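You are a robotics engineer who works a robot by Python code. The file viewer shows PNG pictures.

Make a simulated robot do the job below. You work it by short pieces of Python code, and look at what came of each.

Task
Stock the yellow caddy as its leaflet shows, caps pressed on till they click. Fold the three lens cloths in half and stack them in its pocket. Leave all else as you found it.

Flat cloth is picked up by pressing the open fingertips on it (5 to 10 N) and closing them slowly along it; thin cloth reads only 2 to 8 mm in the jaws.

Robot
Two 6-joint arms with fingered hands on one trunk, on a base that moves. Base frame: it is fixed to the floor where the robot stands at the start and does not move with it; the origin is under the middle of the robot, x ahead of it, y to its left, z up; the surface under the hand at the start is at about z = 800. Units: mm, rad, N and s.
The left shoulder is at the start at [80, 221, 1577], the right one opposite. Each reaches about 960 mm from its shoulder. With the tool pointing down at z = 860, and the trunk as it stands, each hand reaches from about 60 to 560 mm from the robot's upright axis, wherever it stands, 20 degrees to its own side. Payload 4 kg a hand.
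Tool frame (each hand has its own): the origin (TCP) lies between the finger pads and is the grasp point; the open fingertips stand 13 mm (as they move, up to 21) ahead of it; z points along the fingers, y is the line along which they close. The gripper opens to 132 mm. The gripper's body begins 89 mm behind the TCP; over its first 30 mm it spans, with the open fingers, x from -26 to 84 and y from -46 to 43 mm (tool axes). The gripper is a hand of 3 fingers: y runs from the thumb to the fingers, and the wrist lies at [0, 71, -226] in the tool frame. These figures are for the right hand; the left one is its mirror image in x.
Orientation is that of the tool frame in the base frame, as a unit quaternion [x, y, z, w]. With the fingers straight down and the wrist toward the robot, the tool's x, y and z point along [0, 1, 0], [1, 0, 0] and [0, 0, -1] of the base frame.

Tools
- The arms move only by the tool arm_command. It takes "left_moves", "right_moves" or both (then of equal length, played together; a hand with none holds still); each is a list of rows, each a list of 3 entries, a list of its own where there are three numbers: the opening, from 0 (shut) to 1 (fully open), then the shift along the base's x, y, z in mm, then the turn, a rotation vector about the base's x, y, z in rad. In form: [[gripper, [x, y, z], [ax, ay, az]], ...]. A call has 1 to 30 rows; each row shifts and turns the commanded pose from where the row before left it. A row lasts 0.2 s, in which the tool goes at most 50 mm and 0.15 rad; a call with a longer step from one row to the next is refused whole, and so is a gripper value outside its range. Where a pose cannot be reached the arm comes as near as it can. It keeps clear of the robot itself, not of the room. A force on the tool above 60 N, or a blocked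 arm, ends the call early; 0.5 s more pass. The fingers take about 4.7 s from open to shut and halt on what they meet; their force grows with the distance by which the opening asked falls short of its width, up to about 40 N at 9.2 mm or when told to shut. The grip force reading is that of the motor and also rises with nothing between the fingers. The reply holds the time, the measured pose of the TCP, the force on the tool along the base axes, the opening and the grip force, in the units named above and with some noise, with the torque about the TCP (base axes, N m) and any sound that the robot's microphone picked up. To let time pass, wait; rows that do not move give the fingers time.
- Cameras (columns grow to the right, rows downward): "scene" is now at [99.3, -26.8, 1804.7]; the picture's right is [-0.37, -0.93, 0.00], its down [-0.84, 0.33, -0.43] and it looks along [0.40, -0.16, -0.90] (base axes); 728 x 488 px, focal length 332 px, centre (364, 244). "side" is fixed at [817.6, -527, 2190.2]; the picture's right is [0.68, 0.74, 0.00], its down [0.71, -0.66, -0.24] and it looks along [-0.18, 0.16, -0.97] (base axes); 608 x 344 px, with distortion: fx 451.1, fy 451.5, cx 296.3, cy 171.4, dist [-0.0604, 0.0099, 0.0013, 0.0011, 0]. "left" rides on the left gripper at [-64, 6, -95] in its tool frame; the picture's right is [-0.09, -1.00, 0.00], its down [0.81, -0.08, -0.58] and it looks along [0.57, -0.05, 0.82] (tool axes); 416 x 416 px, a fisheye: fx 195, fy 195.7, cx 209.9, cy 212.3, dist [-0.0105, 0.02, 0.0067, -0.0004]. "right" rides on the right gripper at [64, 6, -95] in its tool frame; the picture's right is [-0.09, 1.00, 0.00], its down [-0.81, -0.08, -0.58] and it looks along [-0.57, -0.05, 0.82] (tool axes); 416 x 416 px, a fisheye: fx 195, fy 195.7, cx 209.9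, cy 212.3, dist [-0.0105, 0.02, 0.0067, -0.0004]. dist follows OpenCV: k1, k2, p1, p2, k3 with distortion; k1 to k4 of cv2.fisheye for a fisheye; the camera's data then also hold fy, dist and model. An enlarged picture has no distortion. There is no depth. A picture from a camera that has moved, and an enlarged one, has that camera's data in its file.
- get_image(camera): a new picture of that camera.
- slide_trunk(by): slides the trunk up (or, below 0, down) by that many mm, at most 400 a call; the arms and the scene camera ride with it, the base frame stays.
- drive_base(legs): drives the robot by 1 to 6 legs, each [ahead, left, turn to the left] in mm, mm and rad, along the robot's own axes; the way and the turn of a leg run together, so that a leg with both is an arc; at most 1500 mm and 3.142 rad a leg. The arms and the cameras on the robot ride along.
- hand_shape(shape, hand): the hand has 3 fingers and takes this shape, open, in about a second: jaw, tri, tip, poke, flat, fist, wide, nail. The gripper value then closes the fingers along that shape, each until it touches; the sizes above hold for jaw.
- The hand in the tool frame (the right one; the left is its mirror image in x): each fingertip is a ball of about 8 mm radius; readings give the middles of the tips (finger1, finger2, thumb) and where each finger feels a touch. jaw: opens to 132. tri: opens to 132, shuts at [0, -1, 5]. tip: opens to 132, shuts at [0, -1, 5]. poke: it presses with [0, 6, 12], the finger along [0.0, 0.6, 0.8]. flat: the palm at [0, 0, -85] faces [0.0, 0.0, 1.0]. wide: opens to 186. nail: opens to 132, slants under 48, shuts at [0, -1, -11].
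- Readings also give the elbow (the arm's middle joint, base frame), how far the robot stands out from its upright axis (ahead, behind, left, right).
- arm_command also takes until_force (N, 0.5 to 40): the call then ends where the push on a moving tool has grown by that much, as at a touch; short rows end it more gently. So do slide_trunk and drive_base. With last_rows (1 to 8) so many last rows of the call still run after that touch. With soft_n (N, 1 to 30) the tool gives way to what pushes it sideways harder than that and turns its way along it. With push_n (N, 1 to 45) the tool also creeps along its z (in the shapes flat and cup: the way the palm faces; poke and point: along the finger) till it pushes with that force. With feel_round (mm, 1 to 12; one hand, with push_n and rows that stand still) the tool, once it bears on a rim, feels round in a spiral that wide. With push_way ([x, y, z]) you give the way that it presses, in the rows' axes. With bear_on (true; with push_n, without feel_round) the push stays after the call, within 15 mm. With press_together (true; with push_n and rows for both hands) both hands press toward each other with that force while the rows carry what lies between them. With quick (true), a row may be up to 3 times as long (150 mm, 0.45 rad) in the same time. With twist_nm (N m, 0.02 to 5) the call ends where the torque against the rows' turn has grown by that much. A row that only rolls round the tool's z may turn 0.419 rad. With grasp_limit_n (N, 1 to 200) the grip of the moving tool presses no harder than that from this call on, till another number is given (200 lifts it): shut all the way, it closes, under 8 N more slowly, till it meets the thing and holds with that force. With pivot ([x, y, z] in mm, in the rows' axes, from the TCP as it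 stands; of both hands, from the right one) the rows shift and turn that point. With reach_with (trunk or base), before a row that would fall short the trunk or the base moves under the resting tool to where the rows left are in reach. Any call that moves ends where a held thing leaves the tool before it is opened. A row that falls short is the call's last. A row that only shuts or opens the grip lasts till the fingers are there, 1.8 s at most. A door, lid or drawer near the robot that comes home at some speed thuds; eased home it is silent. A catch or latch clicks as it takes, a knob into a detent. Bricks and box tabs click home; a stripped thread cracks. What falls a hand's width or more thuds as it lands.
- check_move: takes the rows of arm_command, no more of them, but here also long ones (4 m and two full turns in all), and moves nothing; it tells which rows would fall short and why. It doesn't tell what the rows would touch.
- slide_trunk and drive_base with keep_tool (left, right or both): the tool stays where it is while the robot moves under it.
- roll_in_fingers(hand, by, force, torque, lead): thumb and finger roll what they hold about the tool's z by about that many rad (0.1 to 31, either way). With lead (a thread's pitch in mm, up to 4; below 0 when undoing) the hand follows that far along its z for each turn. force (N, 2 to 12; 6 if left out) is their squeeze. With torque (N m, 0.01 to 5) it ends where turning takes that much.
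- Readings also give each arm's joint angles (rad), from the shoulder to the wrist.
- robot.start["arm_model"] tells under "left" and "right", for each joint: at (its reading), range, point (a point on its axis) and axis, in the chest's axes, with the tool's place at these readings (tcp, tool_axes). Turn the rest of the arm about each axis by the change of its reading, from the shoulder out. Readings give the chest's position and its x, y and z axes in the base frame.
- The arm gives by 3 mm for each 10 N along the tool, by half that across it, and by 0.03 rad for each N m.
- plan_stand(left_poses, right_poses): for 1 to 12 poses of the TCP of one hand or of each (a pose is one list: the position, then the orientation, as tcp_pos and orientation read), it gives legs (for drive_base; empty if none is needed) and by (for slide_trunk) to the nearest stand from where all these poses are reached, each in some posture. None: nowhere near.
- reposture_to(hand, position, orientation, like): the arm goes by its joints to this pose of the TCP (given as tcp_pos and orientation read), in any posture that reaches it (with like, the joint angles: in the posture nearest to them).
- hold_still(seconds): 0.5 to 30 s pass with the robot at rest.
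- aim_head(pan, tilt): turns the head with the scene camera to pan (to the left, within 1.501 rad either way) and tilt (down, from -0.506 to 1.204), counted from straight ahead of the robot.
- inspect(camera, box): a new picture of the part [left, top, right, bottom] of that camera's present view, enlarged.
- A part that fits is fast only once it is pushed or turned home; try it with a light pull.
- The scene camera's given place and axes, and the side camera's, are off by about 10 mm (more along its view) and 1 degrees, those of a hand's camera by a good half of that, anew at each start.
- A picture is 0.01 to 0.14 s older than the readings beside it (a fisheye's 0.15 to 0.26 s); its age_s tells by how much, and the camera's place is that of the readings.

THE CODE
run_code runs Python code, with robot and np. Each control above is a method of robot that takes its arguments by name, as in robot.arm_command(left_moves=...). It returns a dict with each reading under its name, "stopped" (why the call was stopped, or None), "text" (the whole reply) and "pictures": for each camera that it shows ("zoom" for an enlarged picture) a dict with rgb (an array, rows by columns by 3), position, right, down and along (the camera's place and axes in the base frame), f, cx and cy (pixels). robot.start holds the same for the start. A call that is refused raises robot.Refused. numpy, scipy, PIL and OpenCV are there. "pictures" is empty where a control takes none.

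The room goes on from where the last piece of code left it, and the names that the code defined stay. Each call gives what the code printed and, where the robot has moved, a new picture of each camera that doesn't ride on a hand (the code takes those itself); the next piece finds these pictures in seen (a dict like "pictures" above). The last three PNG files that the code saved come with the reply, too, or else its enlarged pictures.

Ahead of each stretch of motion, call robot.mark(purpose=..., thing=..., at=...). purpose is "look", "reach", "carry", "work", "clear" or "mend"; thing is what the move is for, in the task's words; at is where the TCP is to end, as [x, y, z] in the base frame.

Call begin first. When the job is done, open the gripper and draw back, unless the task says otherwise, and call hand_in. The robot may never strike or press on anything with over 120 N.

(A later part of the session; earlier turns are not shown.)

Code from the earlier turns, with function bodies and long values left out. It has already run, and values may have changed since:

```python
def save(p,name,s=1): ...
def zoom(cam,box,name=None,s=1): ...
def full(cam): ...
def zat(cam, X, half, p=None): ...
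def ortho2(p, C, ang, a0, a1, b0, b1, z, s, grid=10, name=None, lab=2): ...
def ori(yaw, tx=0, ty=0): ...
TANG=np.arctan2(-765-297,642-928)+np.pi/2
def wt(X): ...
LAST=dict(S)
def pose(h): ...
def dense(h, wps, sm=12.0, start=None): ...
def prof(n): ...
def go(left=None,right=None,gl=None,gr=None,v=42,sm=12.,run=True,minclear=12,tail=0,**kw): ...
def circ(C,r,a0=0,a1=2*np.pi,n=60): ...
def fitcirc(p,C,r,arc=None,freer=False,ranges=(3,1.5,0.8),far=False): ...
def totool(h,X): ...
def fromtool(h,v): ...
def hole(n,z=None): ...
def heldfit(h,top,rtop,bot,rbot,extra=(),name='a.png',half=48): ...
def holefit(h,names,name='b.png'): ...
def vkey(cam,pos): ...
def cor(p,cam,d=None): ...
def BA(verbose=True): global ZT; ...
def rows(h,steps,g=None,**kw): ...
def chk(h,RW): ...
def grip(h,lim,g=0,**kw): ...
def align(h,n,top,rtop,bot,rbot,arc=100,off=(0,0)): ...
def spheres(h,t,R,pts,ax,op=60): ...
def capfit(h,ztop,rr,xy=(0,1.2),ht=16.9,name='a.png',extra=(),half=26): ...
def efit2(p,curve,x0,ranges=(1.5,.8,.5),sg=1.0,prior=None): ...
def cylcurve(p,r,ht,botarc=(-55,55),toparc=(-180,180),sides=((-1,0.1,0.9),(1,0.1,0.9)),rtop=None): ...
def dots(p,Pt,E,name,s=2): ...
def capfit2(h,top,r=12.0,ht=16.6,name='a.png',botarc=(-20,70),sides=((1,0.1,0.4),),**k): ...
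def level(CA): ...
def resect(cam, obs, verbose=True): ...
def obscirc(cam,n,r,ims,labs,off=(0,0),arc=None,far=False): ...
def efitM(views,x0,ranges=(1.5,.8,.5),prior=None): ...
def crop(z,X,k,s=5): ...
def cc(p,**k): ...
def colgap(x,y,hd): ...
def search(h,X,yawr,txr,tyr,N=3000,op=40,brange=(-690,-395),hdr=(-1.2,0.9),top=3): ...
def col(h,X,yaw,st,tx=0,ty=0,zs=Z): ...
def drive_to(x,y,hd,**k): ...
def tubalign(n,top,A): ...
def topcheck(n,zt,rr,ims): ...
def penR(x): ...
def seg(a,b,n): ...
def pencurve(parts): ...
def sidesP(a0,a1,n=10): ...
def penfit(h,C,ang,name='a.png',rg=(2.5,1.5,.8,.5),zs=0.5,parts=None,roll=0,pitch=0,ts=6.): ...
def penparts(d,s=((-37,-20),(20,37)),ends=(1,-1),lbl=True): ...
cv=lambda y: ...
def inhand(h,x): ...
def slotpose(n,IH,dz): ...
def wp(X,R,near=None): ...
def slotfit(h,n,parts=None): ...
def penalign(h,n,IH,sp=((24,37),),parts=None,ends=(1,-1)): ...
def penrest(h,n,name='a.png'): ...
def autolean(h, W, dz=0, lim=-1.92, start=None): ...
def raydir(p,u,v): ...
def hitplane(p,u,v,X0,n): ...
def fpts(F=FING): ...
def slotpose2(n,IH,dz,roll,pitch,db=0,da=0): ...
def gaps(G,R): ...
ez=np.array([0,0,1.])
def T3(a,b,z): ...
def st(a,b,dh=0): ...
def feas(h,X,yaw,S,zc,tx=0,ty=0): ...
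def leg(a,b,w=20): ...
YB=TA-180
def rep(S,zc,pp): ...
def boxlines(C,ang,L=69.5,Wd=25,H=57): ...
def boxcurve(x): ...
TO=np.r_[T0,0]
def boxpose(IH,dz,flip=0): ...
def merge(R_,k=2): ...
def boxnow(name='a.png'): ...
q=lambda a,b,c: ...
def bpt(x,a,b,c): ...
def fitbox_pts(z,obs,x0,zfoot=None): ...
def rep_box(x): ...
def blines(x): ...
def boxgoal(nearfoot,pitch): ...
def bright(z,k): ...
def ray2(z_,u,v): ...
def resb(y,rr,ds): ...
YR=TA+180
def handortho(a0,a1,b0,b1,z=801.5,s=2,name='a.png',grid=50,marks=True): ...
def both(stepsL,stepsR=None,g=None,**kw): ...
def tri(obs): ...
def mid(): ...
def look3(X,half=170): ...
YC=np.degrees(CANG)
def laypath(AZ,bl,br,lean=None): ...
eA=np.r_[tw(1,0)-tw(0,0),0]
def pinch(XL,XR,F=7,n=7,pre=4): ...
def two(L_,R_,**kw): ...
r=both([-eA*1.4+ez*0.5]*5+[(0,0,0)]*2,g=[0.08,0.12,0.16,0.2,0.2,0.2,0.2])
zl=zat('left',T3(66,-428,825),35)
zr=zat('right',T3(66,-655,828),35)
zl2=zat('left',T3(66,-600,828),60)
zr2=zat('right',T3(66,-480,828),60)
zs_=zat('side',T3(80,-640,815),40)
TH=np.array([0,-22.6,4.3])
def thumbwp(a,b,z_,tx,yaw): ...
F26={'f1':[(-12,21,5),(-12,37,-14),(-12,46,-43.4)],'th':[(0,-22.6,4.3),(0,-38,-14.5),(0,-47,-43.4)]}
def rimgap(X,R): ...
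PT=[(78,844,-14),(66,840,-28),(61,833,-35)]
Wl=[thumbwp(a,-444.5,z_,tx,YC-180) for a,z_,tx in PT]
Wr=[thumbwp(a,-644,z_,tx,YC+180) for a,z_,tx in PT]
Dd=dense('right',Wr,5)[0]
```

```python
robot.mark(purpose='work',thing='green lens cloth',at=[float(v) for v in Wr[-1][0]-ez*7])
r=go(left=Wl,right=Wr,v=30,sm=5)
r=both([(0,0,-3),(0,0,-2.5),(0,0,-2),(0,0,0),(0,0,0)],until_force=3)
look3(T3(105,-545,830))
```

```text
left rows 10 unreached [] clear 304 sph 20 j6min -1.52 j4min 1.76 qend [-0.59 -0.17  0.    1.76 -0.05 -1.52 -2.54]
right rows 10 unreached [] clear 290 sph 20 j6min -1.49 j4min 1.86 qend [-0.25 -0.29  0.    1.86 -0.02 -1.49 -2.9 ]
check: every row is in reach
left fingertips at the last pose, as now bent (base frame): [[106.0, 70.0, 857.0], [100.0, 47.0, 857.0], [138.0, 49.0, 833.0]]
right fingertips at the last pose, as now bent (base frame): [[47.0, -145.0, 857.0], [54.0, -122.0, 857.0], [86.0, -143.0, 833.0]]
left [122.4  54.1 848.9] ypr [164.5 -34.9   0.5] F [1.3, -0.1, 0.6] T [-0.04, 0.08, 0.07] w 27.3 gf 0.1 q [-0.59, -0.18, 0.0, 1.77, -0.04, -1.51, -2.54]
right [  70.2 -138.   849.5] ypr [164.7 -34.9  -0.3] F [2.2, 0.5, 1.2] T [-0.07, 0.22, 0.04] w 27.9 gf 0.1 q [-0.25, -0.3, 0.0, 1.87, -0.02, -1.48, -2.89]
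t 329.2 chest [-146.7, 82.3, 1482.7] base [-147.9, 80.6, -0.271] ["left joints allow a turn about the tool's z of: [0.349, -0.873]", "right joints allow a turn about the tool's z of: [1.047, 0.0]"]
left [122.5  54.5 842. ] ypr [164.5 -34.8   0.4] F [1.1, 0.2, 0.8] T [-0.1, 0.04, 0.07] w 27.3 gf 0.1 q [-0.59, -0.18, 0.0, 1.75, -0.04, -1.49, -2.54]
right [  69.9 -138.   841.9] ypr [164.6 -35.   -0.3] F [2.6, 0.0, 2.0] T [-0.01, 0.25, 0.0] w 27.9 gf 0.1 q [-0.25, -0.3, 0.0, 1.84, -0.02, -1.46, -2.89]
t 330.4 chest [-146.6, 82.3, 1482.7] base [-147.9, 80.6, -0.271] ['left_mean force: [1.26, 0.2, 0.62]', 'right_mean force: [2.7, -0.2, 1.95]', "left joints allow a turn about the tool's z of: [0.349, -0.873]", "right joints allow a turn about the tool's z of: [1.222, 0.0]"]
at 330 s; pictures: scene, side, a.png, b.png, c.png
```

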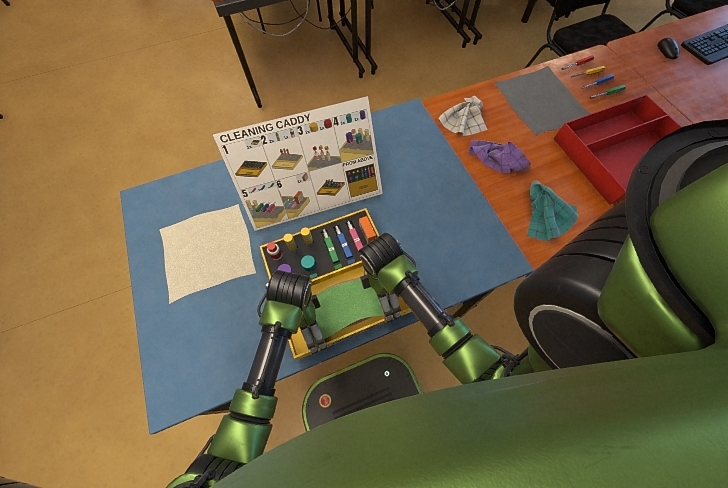

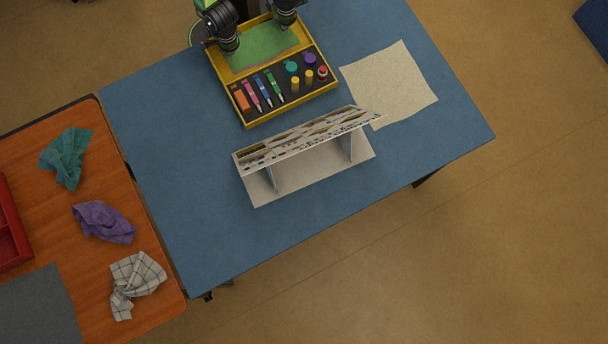

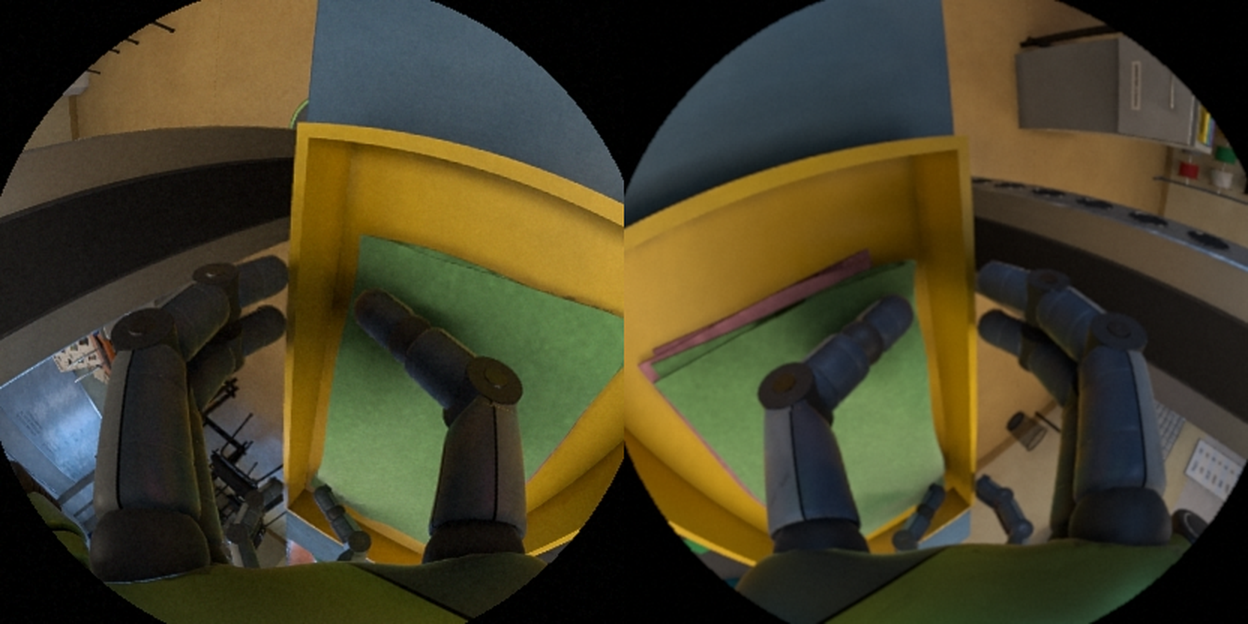

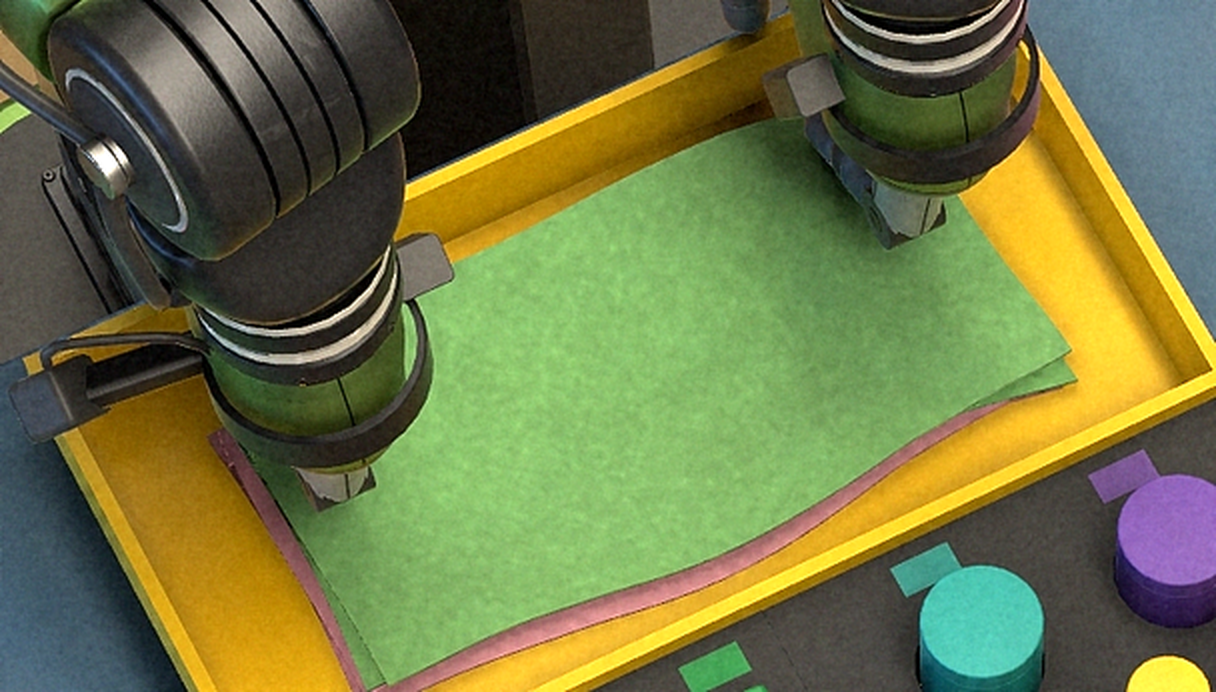

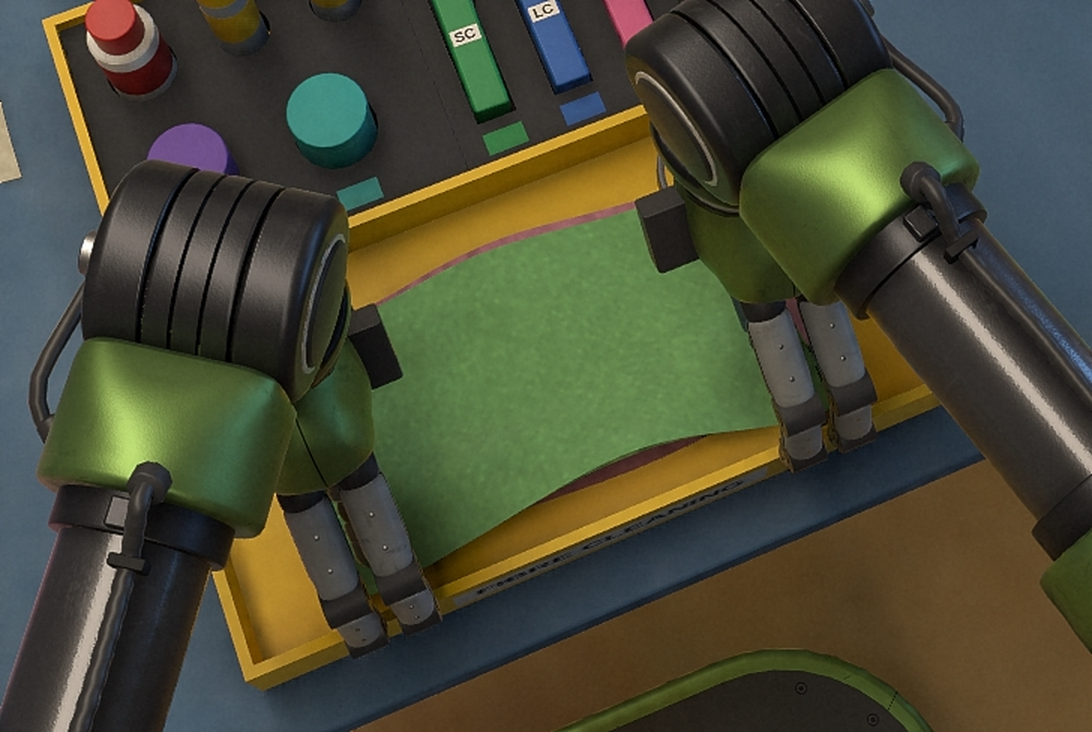

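```python
tl,Rl=pose('left'); tr,Rr=pose('right'); b0=wt(LAST['robot x, y, heading']); SP=st(-213,-270); sh=-270-b0[1]
Wl=[(tl+ez*28,YC-180,-30,0),(T3(175,-123-sh,890),YB-1.1,-1.4,0)]
Wr=[(tr+ez*28,YC+180,-30,0),(T3(171,-323-sh,890),YR-1.1,-1.4,0)]
robot.mark(purpose='reach',thing='cream lens cloth',at=[float(v) for v in T3(430,-324,815)])
r=go(left=Wl,right=Wr,gl=0.2,gr=0.2,v=35,sm=8)
r=drive_to(SP[0],SP[1],LAST['robot x, y, heading'][2])
print(wt(pose('left')[0]),wt(pose('right')[0]),wt(LAST['robot x, y, heading']))
save(zat('scene',T3(115,-545,815),130),'b.png',1.5)
save(bright(zat('side',T3(115,-545,815),110),1.7),'c.png',2)
a=ortho2(full('scene'),TO,TANG,280,590,-390,-60,801.5,2,grid=50,lab=1); b=ortho2(full('side'),TO,TANG,280,590,-390,-60,801.5,2,grid=50,lab=1); save(np.hstack([a,b]),'a.png')
```

```text
left rows 8 unreached [] clear 228 sph 16 j6min -1.5 j4min 1.8 qend [-0.28 -0.31  0.    2.   -0.19 -1.04 -2.83]
right rows 8 unreached [] clear 218 sph 16 j6min -1.46 j4min 1.89 qend [-0.59 -0.21  0.    1.91 -0.39 -1.16 -2.48]
check: every row is in reach
left fingertips at the last pose, as now bent (base frame): [[257.0, 136.0, 886.0], [250.0, 113.0, 885.0], [296.0, 112.0, 885.0]]
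right fingertips at the last pose, as now bent (base frame): [[195.0, -79.0, 885.0], [201.0, -56.0, 885.0], [240.0, -80.0, 885.0]]
left [274.  117.7 890.3] ypr [ 1.637e+02 -1.700e+00 -1.000e-01] F [0.0, -0.1, 0.0] T [0.0, 0.0, 0.01] w 27.3 gf 0.0 q [-0.28, -0.32, 0.0, 2.01, -0.2, -1.04, -2.83]
right [218.7 -73.1 889.9] ypr [163.9  -1.4   0.3] F [-0.2, -0.3, -0.2] T [0.05, -0.04, 0.01] w 27.9 gf 0.2 q [-0.6, -0.22, 0.0, 1.92, -0.41, -1.16, -2.48]
t 333.3 chest [-146.4, 82.7, 1482.7] base [-147.9, 80.6, -0.271] ["left joints allow a turn about the tool's z of: [0.0, -1.571]", "right joints allow a turn about the tool's z of: [1.396, -0.349]"]
leg [  7.6 219.1] 0.0
left [342.2 328.4 889.9] ypr [163.6  -1.6  -0. ] F [0.4, -0.4, -0.2] T [0.06, 0.06, 0.0] w 27.3 gf 0.1 q [-0.28, -0.32, 0.0, 2.01, -0.2, -1.04, -2.83]
right [286.2 136.7 890. ] ypr [163.7  -1.3   0.4] F [0.1, -1.0, -0.1] T [0.16, 0.01, 0.01] w 27.9 gf 0.1 q [-0.6, -0.22, 0.0, 1.92, -0.4, -1.16, -2.48]
t 335.6 chest [-78.0, 295.0, 1482.7] base [-79.5, 291.3, -0.274] []
[ 186.42409821 -122.33092662] [ 182.20001524 -321.99826777] [-211.12122698 -267.81293381]
at 336 s; pictures: scene, side, b.png, c.png, a.png
```

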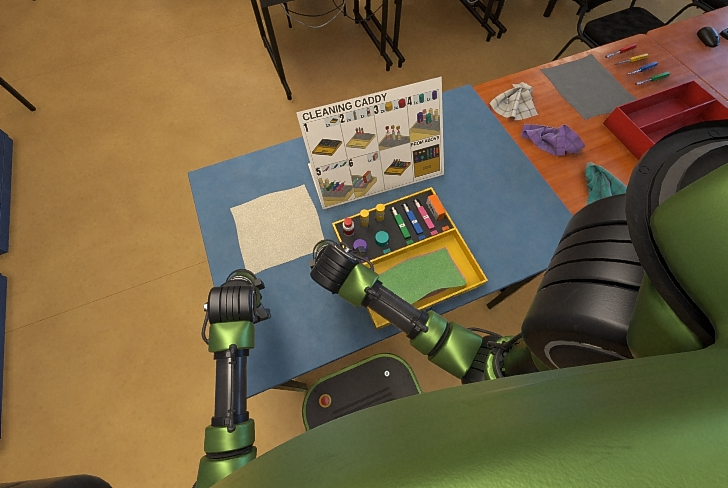

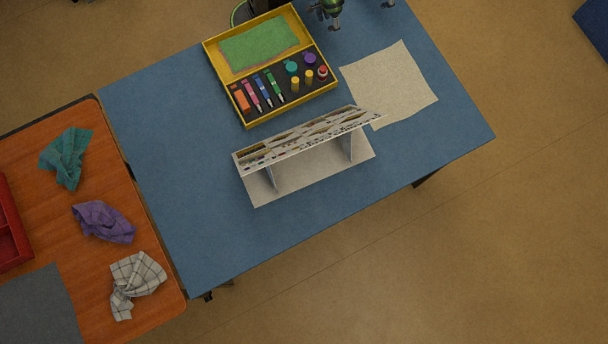

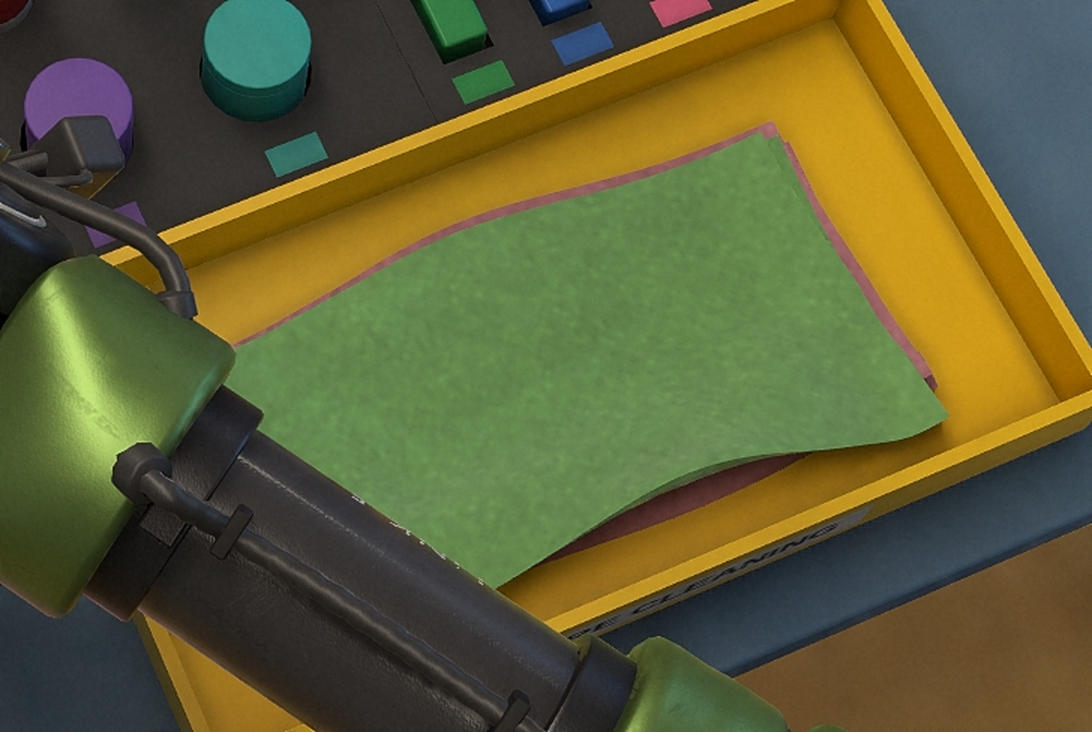

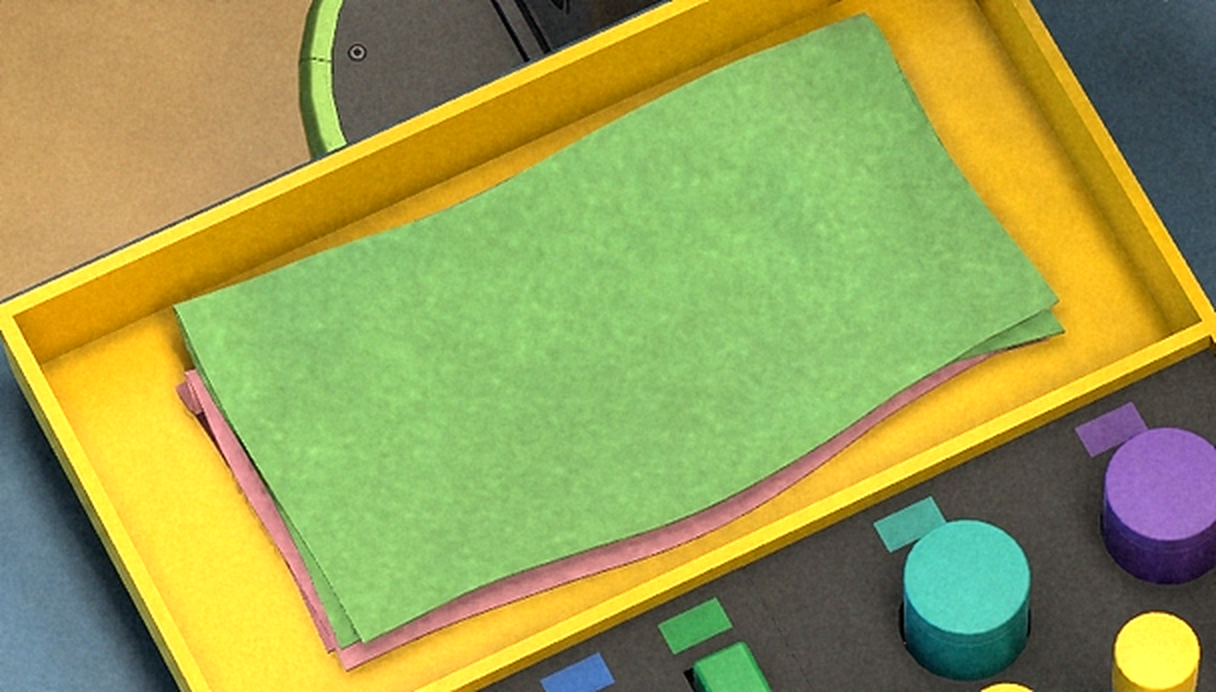

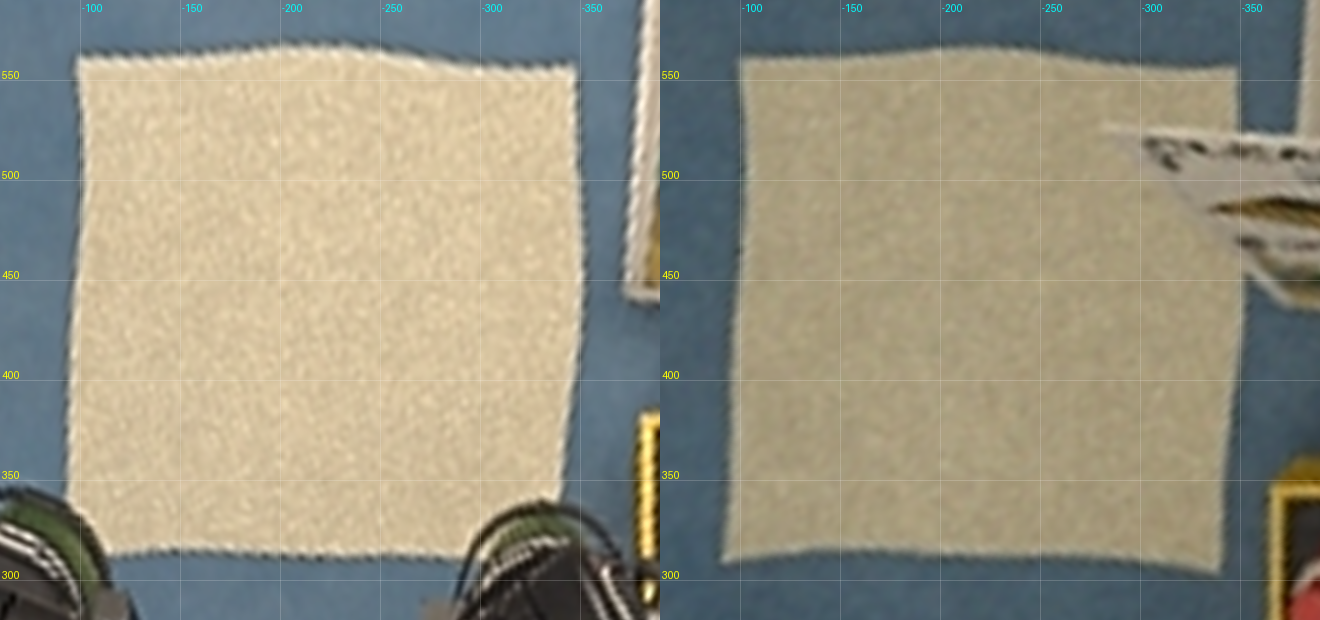

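```python
Wl=[(T3(370,-123,886),YB-1.2,-1.4,0),(T3(435,-124,840),YB-1.2,-1.4,0)]
Wr=[(T3(366,-322,886),YR-1.2,-1.4,0),(T3(430.5,-324,840),YR-1.2,-1.4,0)]
RW=go(left=Wl,right=Wr,v=38,sm=14,tail=2,run=False)
```

```text
left rows 11 unreached [] clear 216 sph 12 j6min -1.06 j4min 1.06 qend [-0.14  0.38  0.    1.06 -0.12 -0.78 -2.95]
right rows 11 unreached [] clear 33 sph 16 j6min -1.15 j4min 0.95 qend [-0.33  0.45  0.    0.95 -0.29 -0.78 -2.66]
check: every row is in reach
left fingertips at the last pose, as now bent (base frame): [[565.0, 280.0, 836.0], [558.0, 256.0, 836.0], [603.0, 256.0, 836.0]]
right fingertips at the last pose, as now bent (base frame): [[501.0, 64.0, 835.0], [508.0, 87.0, 835.0], [547.0, 64.0, 835.0]]
at 336 s; pictures: scene, side
```

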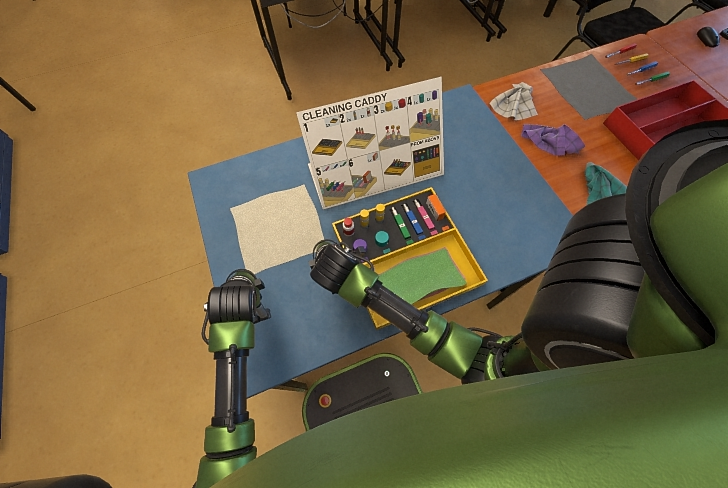

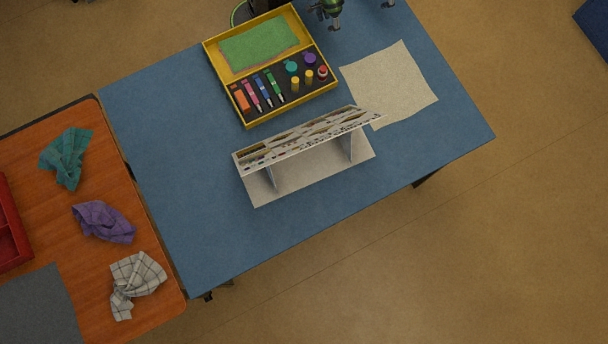

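```python
r=go(left=Wl,right=Wr,v=38,sm=14,tail=2)
handortho(275,595,-385,-65)
```

```text
left rows 11 unreached [] clear 216 sph 12 j6min -1.06 j4min 1.06 qend [-0.14  0.38  0.    1.06 -0.12 -0.78 -2.95]
right rows 11 unreached [] clear 33 sph 16 j6min -1.15 j4min 0.95 qend [-0.33  0.45  0.    0.95 -0.29 -0.78 -2.66]
check: every row is in reach
left fingertips at the last pose, as now bent (base frame): [[565.0, 280.0, 836.0], [558.0, 256.0, 836.0], [603.0, 256.0, 836.0]]
right fingertips at the last pose, as now bent (base frame): [[501.0, 64.0, 835.0], [508.0, 87.0, 835.0], [547.0, 64.0, 835.0]]
left [581.4 262.4 839.9] ypr [ 1.636e+02 -1.600e+00 -1.000e-01] F [0.4, -0.4, 0.1] T [0.06, 0.06, 0.01] w 27.3 gf 0.0 q [-0.14, 0.36, 0.0, 1.1, -0.12, -0.79, -2.96]
right [525.1  69.7 839.6] ypr [163.7  -1.5  -0.3] F [-0.1, -0.5, 0.3] T [0.08, -0.01, 0.01] w 27.9 gf 0.1 q [-0.33, 0.43, 0.0, 0.99, -0.29, -0.79, -2.66]
t 339.1 chest [-76.0, 292.3, 1482.7] base [-79.5, 291.2, -0.274] ['left_mean force: [0.26, -0.25, 0.06]', 'right_mean force: [0.04, -0.28, 0.48]', "left joints allow a turn about the tool's z of: [0.0, -1.571]", "right joints allow a turn about the tool's z of: [1.047, -0.175]"]
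at 339 s; pictures: scene, side, a.png
```

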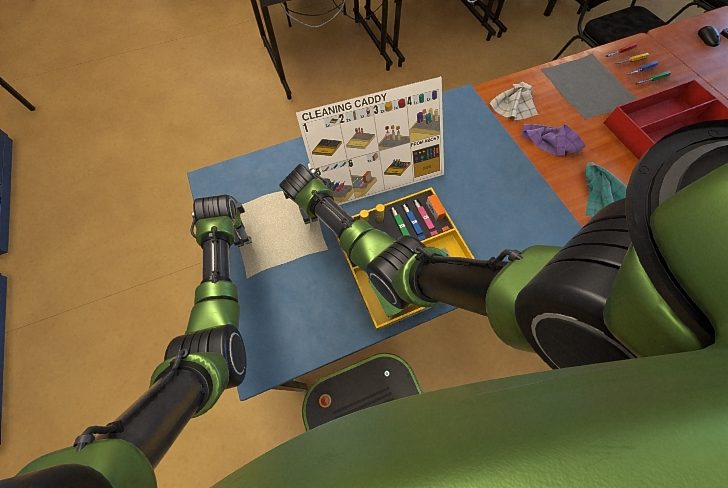

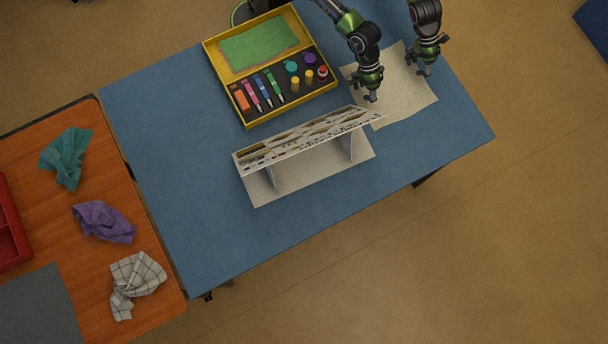

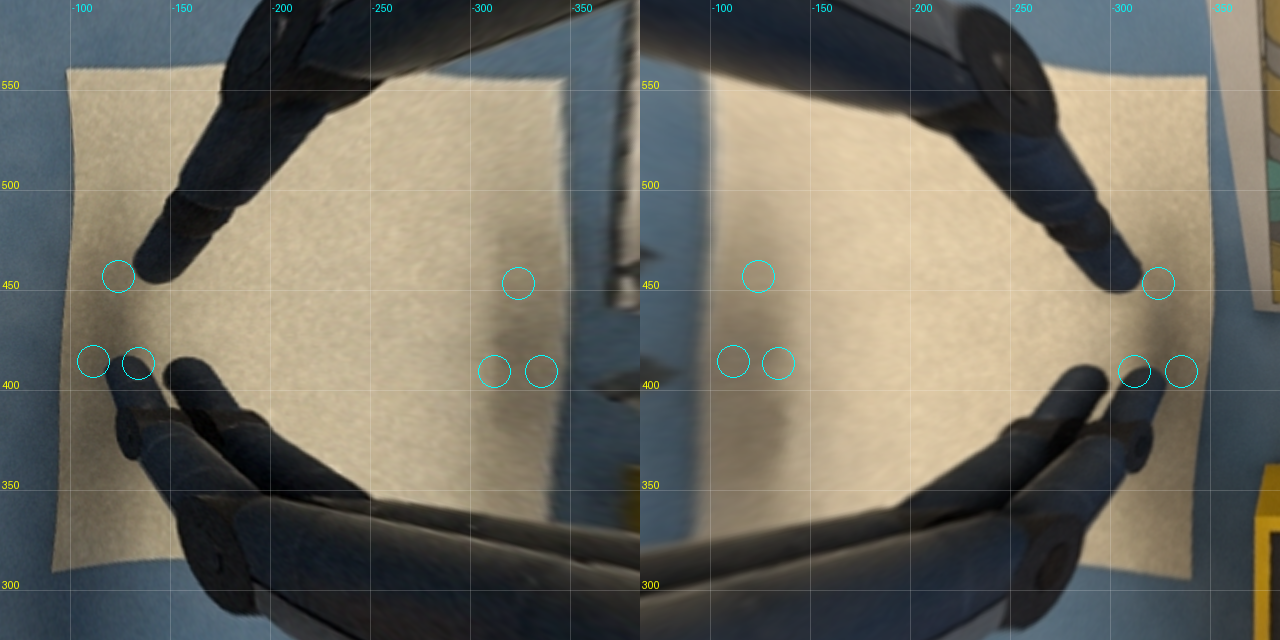

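```python
dl=T3(435.3,-124,817)-pose('left')[0]; dr=T3(431,-324,817)-pose('right')[0]
r=both([dl*a for a in (0.45,0.37,0.18)],[dr*a for a in (0.45,0.37,0.18)])
gs=[0.2]*7+list(np.linspace(0.2,0,8)[1:])+[0]
r=both([(0,0,0)]*len(gs),g=gs,push_n=7,grasp_limit_n=14); print(r['left_fingertips'],r['right_fingertips'])
handortho(275,595,-385,-65,marks=False)
z0=[bright(zat(h,pose(h)[0],35),1.5)['rgb'] for h in('left','right')]; save(np.hstack(z0),'b.png',1.5)
save(bright(zat('side',T3(432,-222,815),110),1.5),'c.png',2)
```

```text
left [582.7 262.2 817.2] ypr [ 1.636e+02 -1.500e+00 -1.000e-01] F [0.4, -0.4, 0.5] T [0.06, 0.07, 0.01] w 27.3 gf 0.1 q [-0.14, 0.38, 0.0, 1.0, -0.13, -0.71, -2.95]
right [525.5  70.2 817.3] ypr [163.7  -1.4  -0.2] F [0.8, 0.0, -0.1] T [-0.01, 0.13, 0.0] w 27.9 gf 0.1 q [-0.33, 0.46, 0.0, 0.87, -0.32, -0.71, -2.62]
t 340.3 chest [-76.0, 292.2, 1482.7] base [-79.5, 291.2, -0.274] ["left joints allow a turn about the tool's z of: [0.0, -1.222]", "right joints allow a turn about the tool's z of: [0.873, -0.175]"]
left [581.7 262.2 813.1] ypr [163.6  -1.6  -0.2] F [-2.4, -0.7, 6.3] T [0.08, 0.05, 0.03] w 9.3 gf 13.6 q [-0.14, 0.39, 0.0, 0.97, -0.13, -0.7, -2.94]
right [526.   70.9 813.4] ypr [163.9  -1.4  -0.2] F [-0.3, -0.2, 6.2] T [0.16, 0.18, 0.03] w 8.7 gf 13.9 q [-0.33, 0.48, 0.0, 0.83, -0.33, -0.69, -2.62]
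t 344.9 chest [-78.3, 292.6, 1482.7] base [-79.6, 291.2, -0.274] ['left_mean force: [-1.22, -0.35, 6.1]', 'right_mean force: [-0.05, -0.47, 6.29]', "left joints allow a turn about the tool's z of: [0.0, -1.222]", "right joints allow a turn about the tool's z of: [0.698, -0.175]"]
[[-12.4, 10.5, 2.9], [12.2, 9.7, 3.5], [0.3, -6.8, 1.5]] [[11.8, 8.0, 2.9], [-11.7, 9.5, 3.2], [0.3, -6.3, 1.3]]
at 345 s; pictures: scene, side, a.png, b.png, c.png
```

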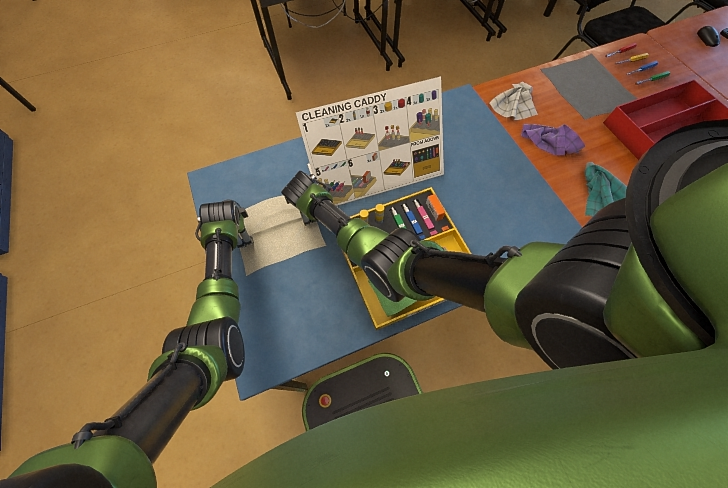

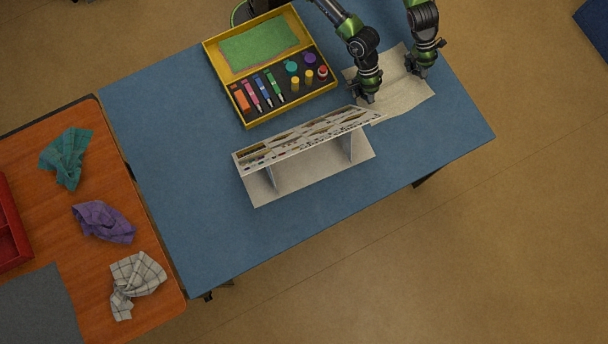

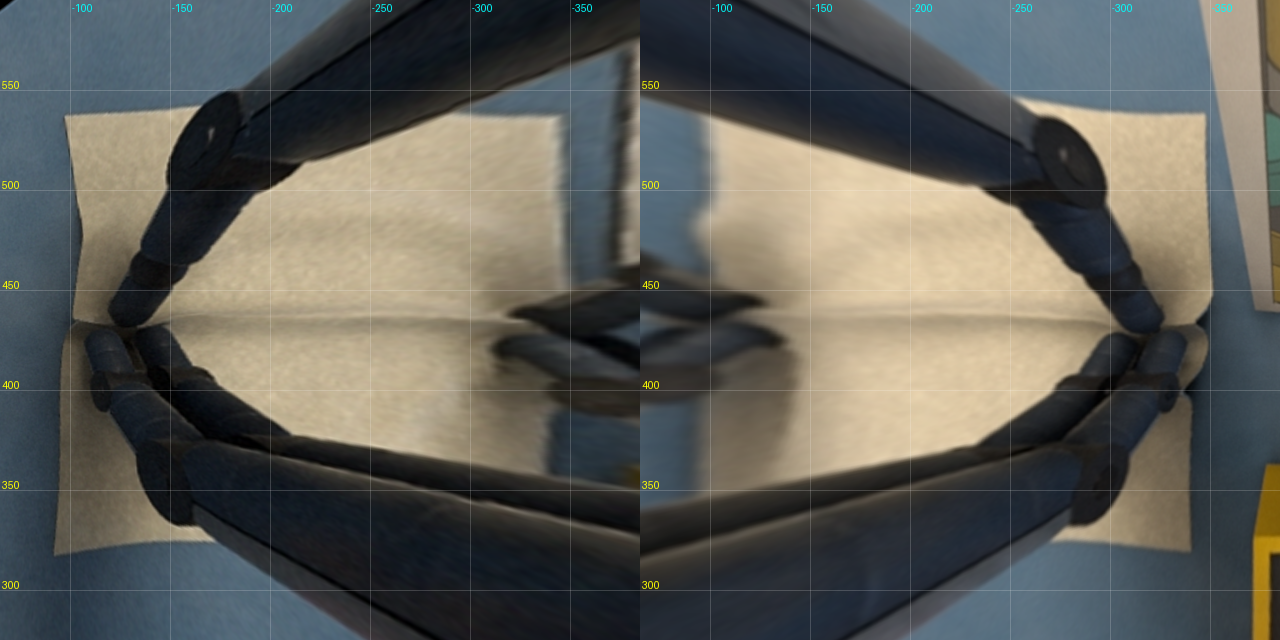

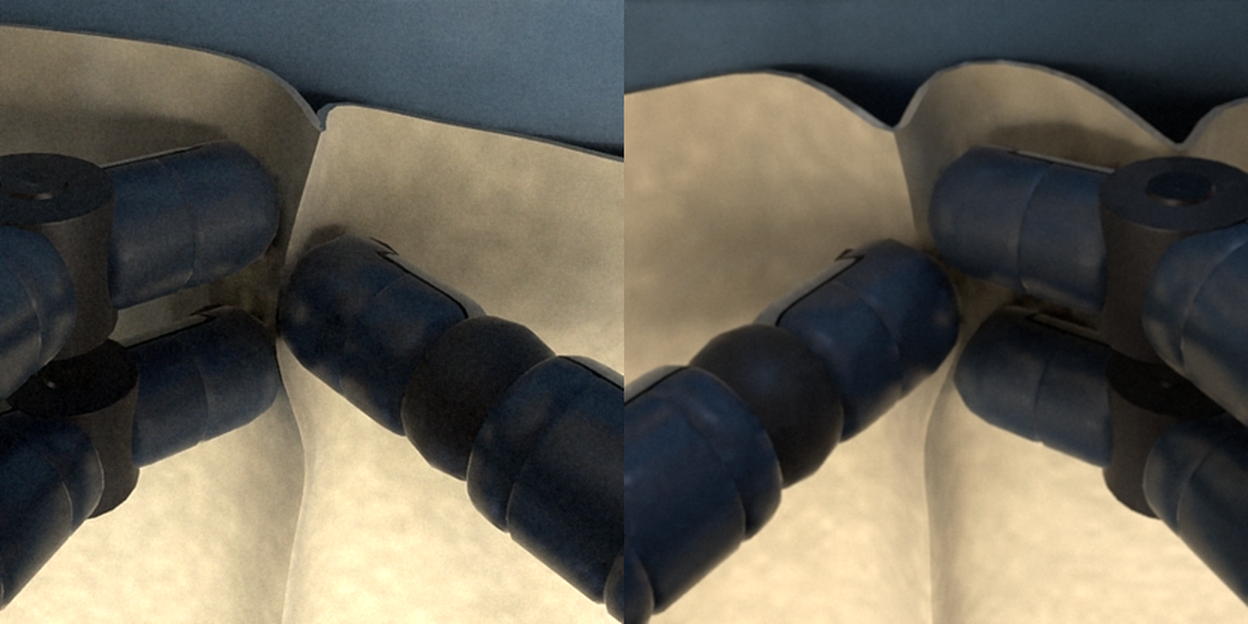

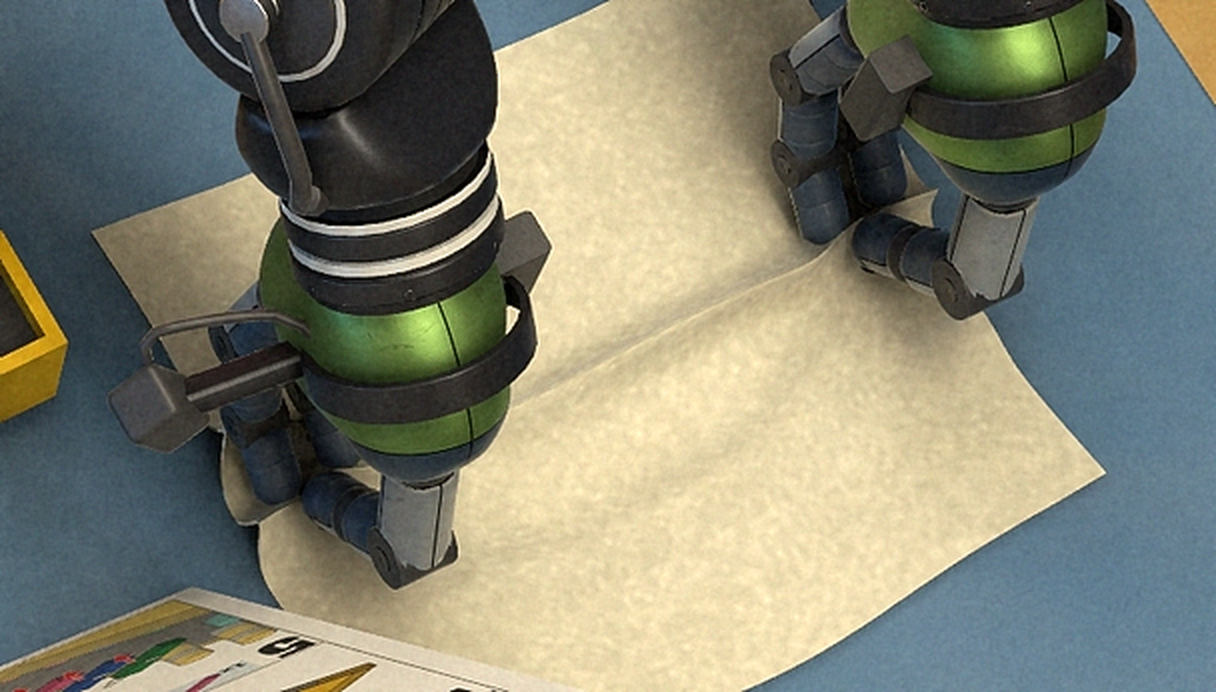

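```python
wl_,wr_=wt(pose('left')[0]),wt(pose('right')[0]); print(wl_,wr_)
robot.mark(purpose='work',thing='cream lens cloth',at=[float(v) for v in T3(150,wr_[1],978)])
r=both([(0,0,4),(0,0,7),(0,0,10),(0,0,12),(0,0,0)]); print(r['left_fingertips'],r['right_fingertips'])
save(np.hstack([full('left')['rgb'],full('right')['rgb']]),'b.png',1.5)
save(bright(zat('side',T3(432,-222,825),110),1.5),'c.png',2)
Wl=[(T3(433,wl_[1],935),YB+1.5,-1.4,0),(T3(370,wl_[1],975),YB+2.5,-1.4,0),(T3(148.4,wl_[1],978),YC-180,-1.4,0)]
Wr=[(T3(431,wr_[1],935),YR-0.5,-1.4,0),(T3(369,wr_[1],975),YC+180,-1.4,0),(T3(147.6,wr_[1],978),YC+180,-1.4,0)]
RW=go(left=Wl,right=Wr,v=24,sm=14,run=False)
```

```text
[ 434.89942787 -123.97426201] [ 430.86100889 -323.17735227]
left [581.8 262.2 842.6] ypr [ 1.636e+02 -1.500e+00 -1.000e-01] F [-0.2, -1.8, -0.3] T [-0.05, 0.07, -0.02] w 8.7 gf 13.9 q [-0.14, 0.36, 0.0, 1.11, -0.11, -0.8, -2.96]
right [525.8  71.3 843. ] ypr [163.7  -1.4  -0.2] F [0.8, 2.1, 0.4] T [-0.02, 0.05, 0.01] w 6.5 gf 14.6 q [-0.33, 0.43, 0.0, 1.0, -0.29, -0.8, -2.66]
t 346.3 chest [-75.8, 292.2, 1482.7] base [-79.5, 291.2, -0.274] ["left joints allow a turn about the tool's z of: [0.0, -1.571]", "right joints allow a turn about the tool's z of: [1.047, -0.175]"]
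[[-11.7, 9.4, 3.0], [12.2, 9.7, 3.5], [0.3, -6.8, 1.5]] [[12.0, 7.0, 3.5], [-11.7, 9.0, 2.6], [-0.6, -5.4, 0.5]]
left rows 20 unreached [] clear 218 sph 12 j6min -1.32 j4min 1.11 qend [-0.34 -0.39  0.    2.32 -0.22 -1.29 -2.8 ]
right rows 20 unreached [] clear 35 sph 16 j6min -1.41 j4min 1.0 qend [-0.66 -0.26  0.    2.22 -0.39 -1.41 -2.54]
check: every row is in reach
left fingertips at the last pose, as now bent (base frame): [[298.0, 351.0, 975.0], [293.0, 327.0, 975.0], [312.0, 335.0, 977.0]]
right fingertips at the last pose, as now bent (base frame): [[242.0, 134.0, 975.0], [247.0, 157.0, 975.0], [257.0, 142.0, 977.0]]
at 346 s; pictures: scene, side, b.png, c.png
```

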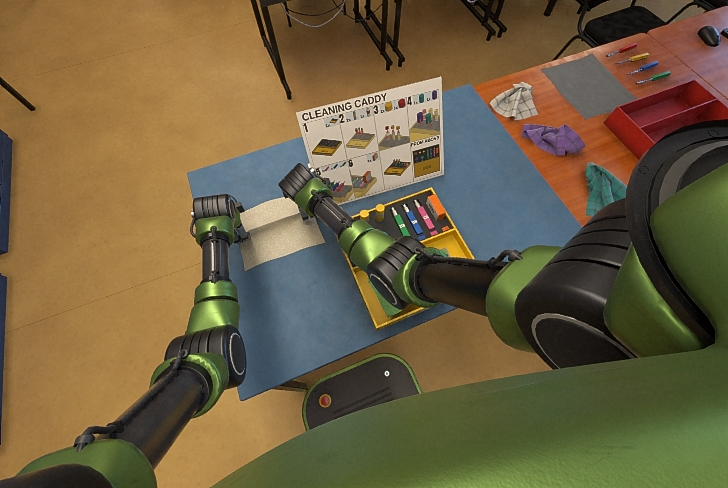

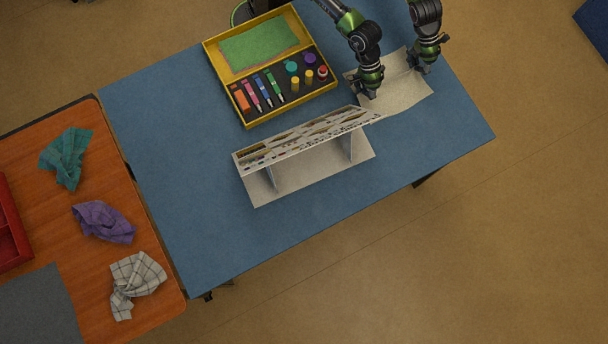

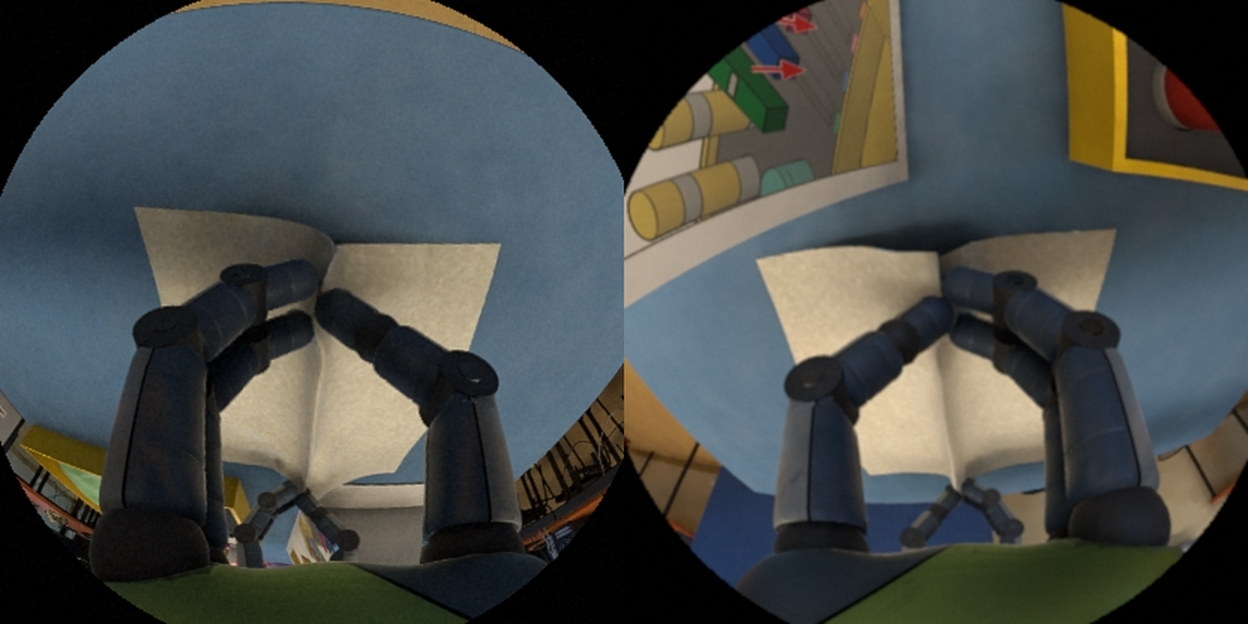

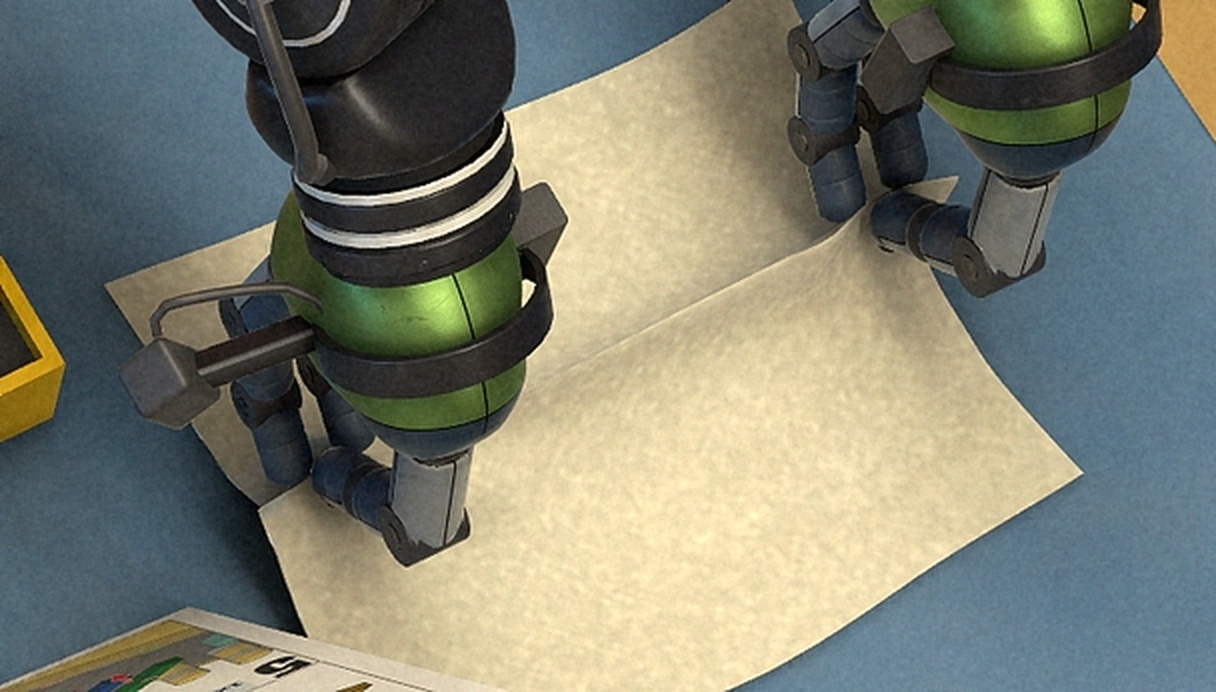

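```python
bl=wl_[1]-2
Wl=[(T3(433,bl,940),YB+1.5,-1.4,0),(T3(370,bl,980),YB+2.5,-1.4,0),(T3(148.4,bl,984),YC-180,-1.4,0)]
Wr=[(T3(431,wr_[1],940),YR-0.5,-1.4,0),(T3(369,wr_[1],980),YC+180,-1.4,0),(T3(147.6,wr_[1],984),YC+180,-1.4,0)]
r=go(left=Wl,right=Wr,v=24,sm=14,tail=3); print(r['left_fingertips'],r['right_fingertips'])
zr=zat('right',T3(147,-345,895),70); zl=zat('left',T3(148,-100,895),70)
save(np.hstack([bright(zl,1.4)['rgb'],bright(zr,1.4)['rgb']]),'a.png',1.5)
save(np.hstack([full('left')['rgb'],full('right')['rgb']]),'b.png',1.5)
zs_=cor(zoom('side',[300,0,402,58]),'side'); save(bright(zs_,1.5),'c.png',2)
```

```text
left rows 20 unreached [] clear 218 sph 12 j6min -1.34 j4min 1.11 qend [-0.35 -0.38  0.    2.33 -0.23 -1.31 -2.8 ]
right rows 20 unreached [] clear 35 sph 16 j6min -1.42 j4min 1.0 qend [-0.66 -0.25  0.    2.23 -0.39 -1.42 -2.55]
check: every row is in reach
left fingertips at the last pose, as now bent (base frame): [[298.0, 348.0, 981.0], [293.0, 325.0, 981.0], [312.0, 332.0, 983.0]]
right fingertips at the last pose, as now bent (base frame): [[242.0, 134.0, 982.0], [247.0, 157.0, 982.0], [257.0, 142.0, 983.0]]
left [305.3 334.1 984.9] ypr [164.9  -1.1  -0. ] F [0.3, -1.8, -0.2] T [0.05, 0.11, 0.0] w 8.7 gf 13.7 q [-0.35, -0.38, 0.0, 2.34, -0.23, -1.31, -2.8]
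right [252.3 143.9 984.5] ypr [ 1.648e+02 -1.500e+00  1.000e-01] F [0.8, 1.7, 0.3] T [-0.04, 0.08, 0.01] w 6.5 gf 14.1 q [-0.66, -0.25, 0.0, 2.23, -0.39, -1.43, -2.55]
t 350.9 chest [-78.9, 292.9, 1482.7] base [-79.5, 291.2, -0.274] ['left_mean force: [0.18, -1.71, -0.12]', 'right_mean force: [0.78, 1.2, 0.55]', "left joints allow a turn about the tool's z of: [0.175, -1.222]", "right joints allow a turn about the tool's z of: [0.873, -0.349]"]
[[-11.7, 9.4, 3.0], [12.2, 9.7, 3.5], [0.3, -6.8, 1.5]] [[12.0, 7.0, 3.5], [-11.7, 9.0, 2.6], [-0.6, -5.4, 0.5]]
at 352 s; pictures: scene, side, a.png, b.png, c.png
```

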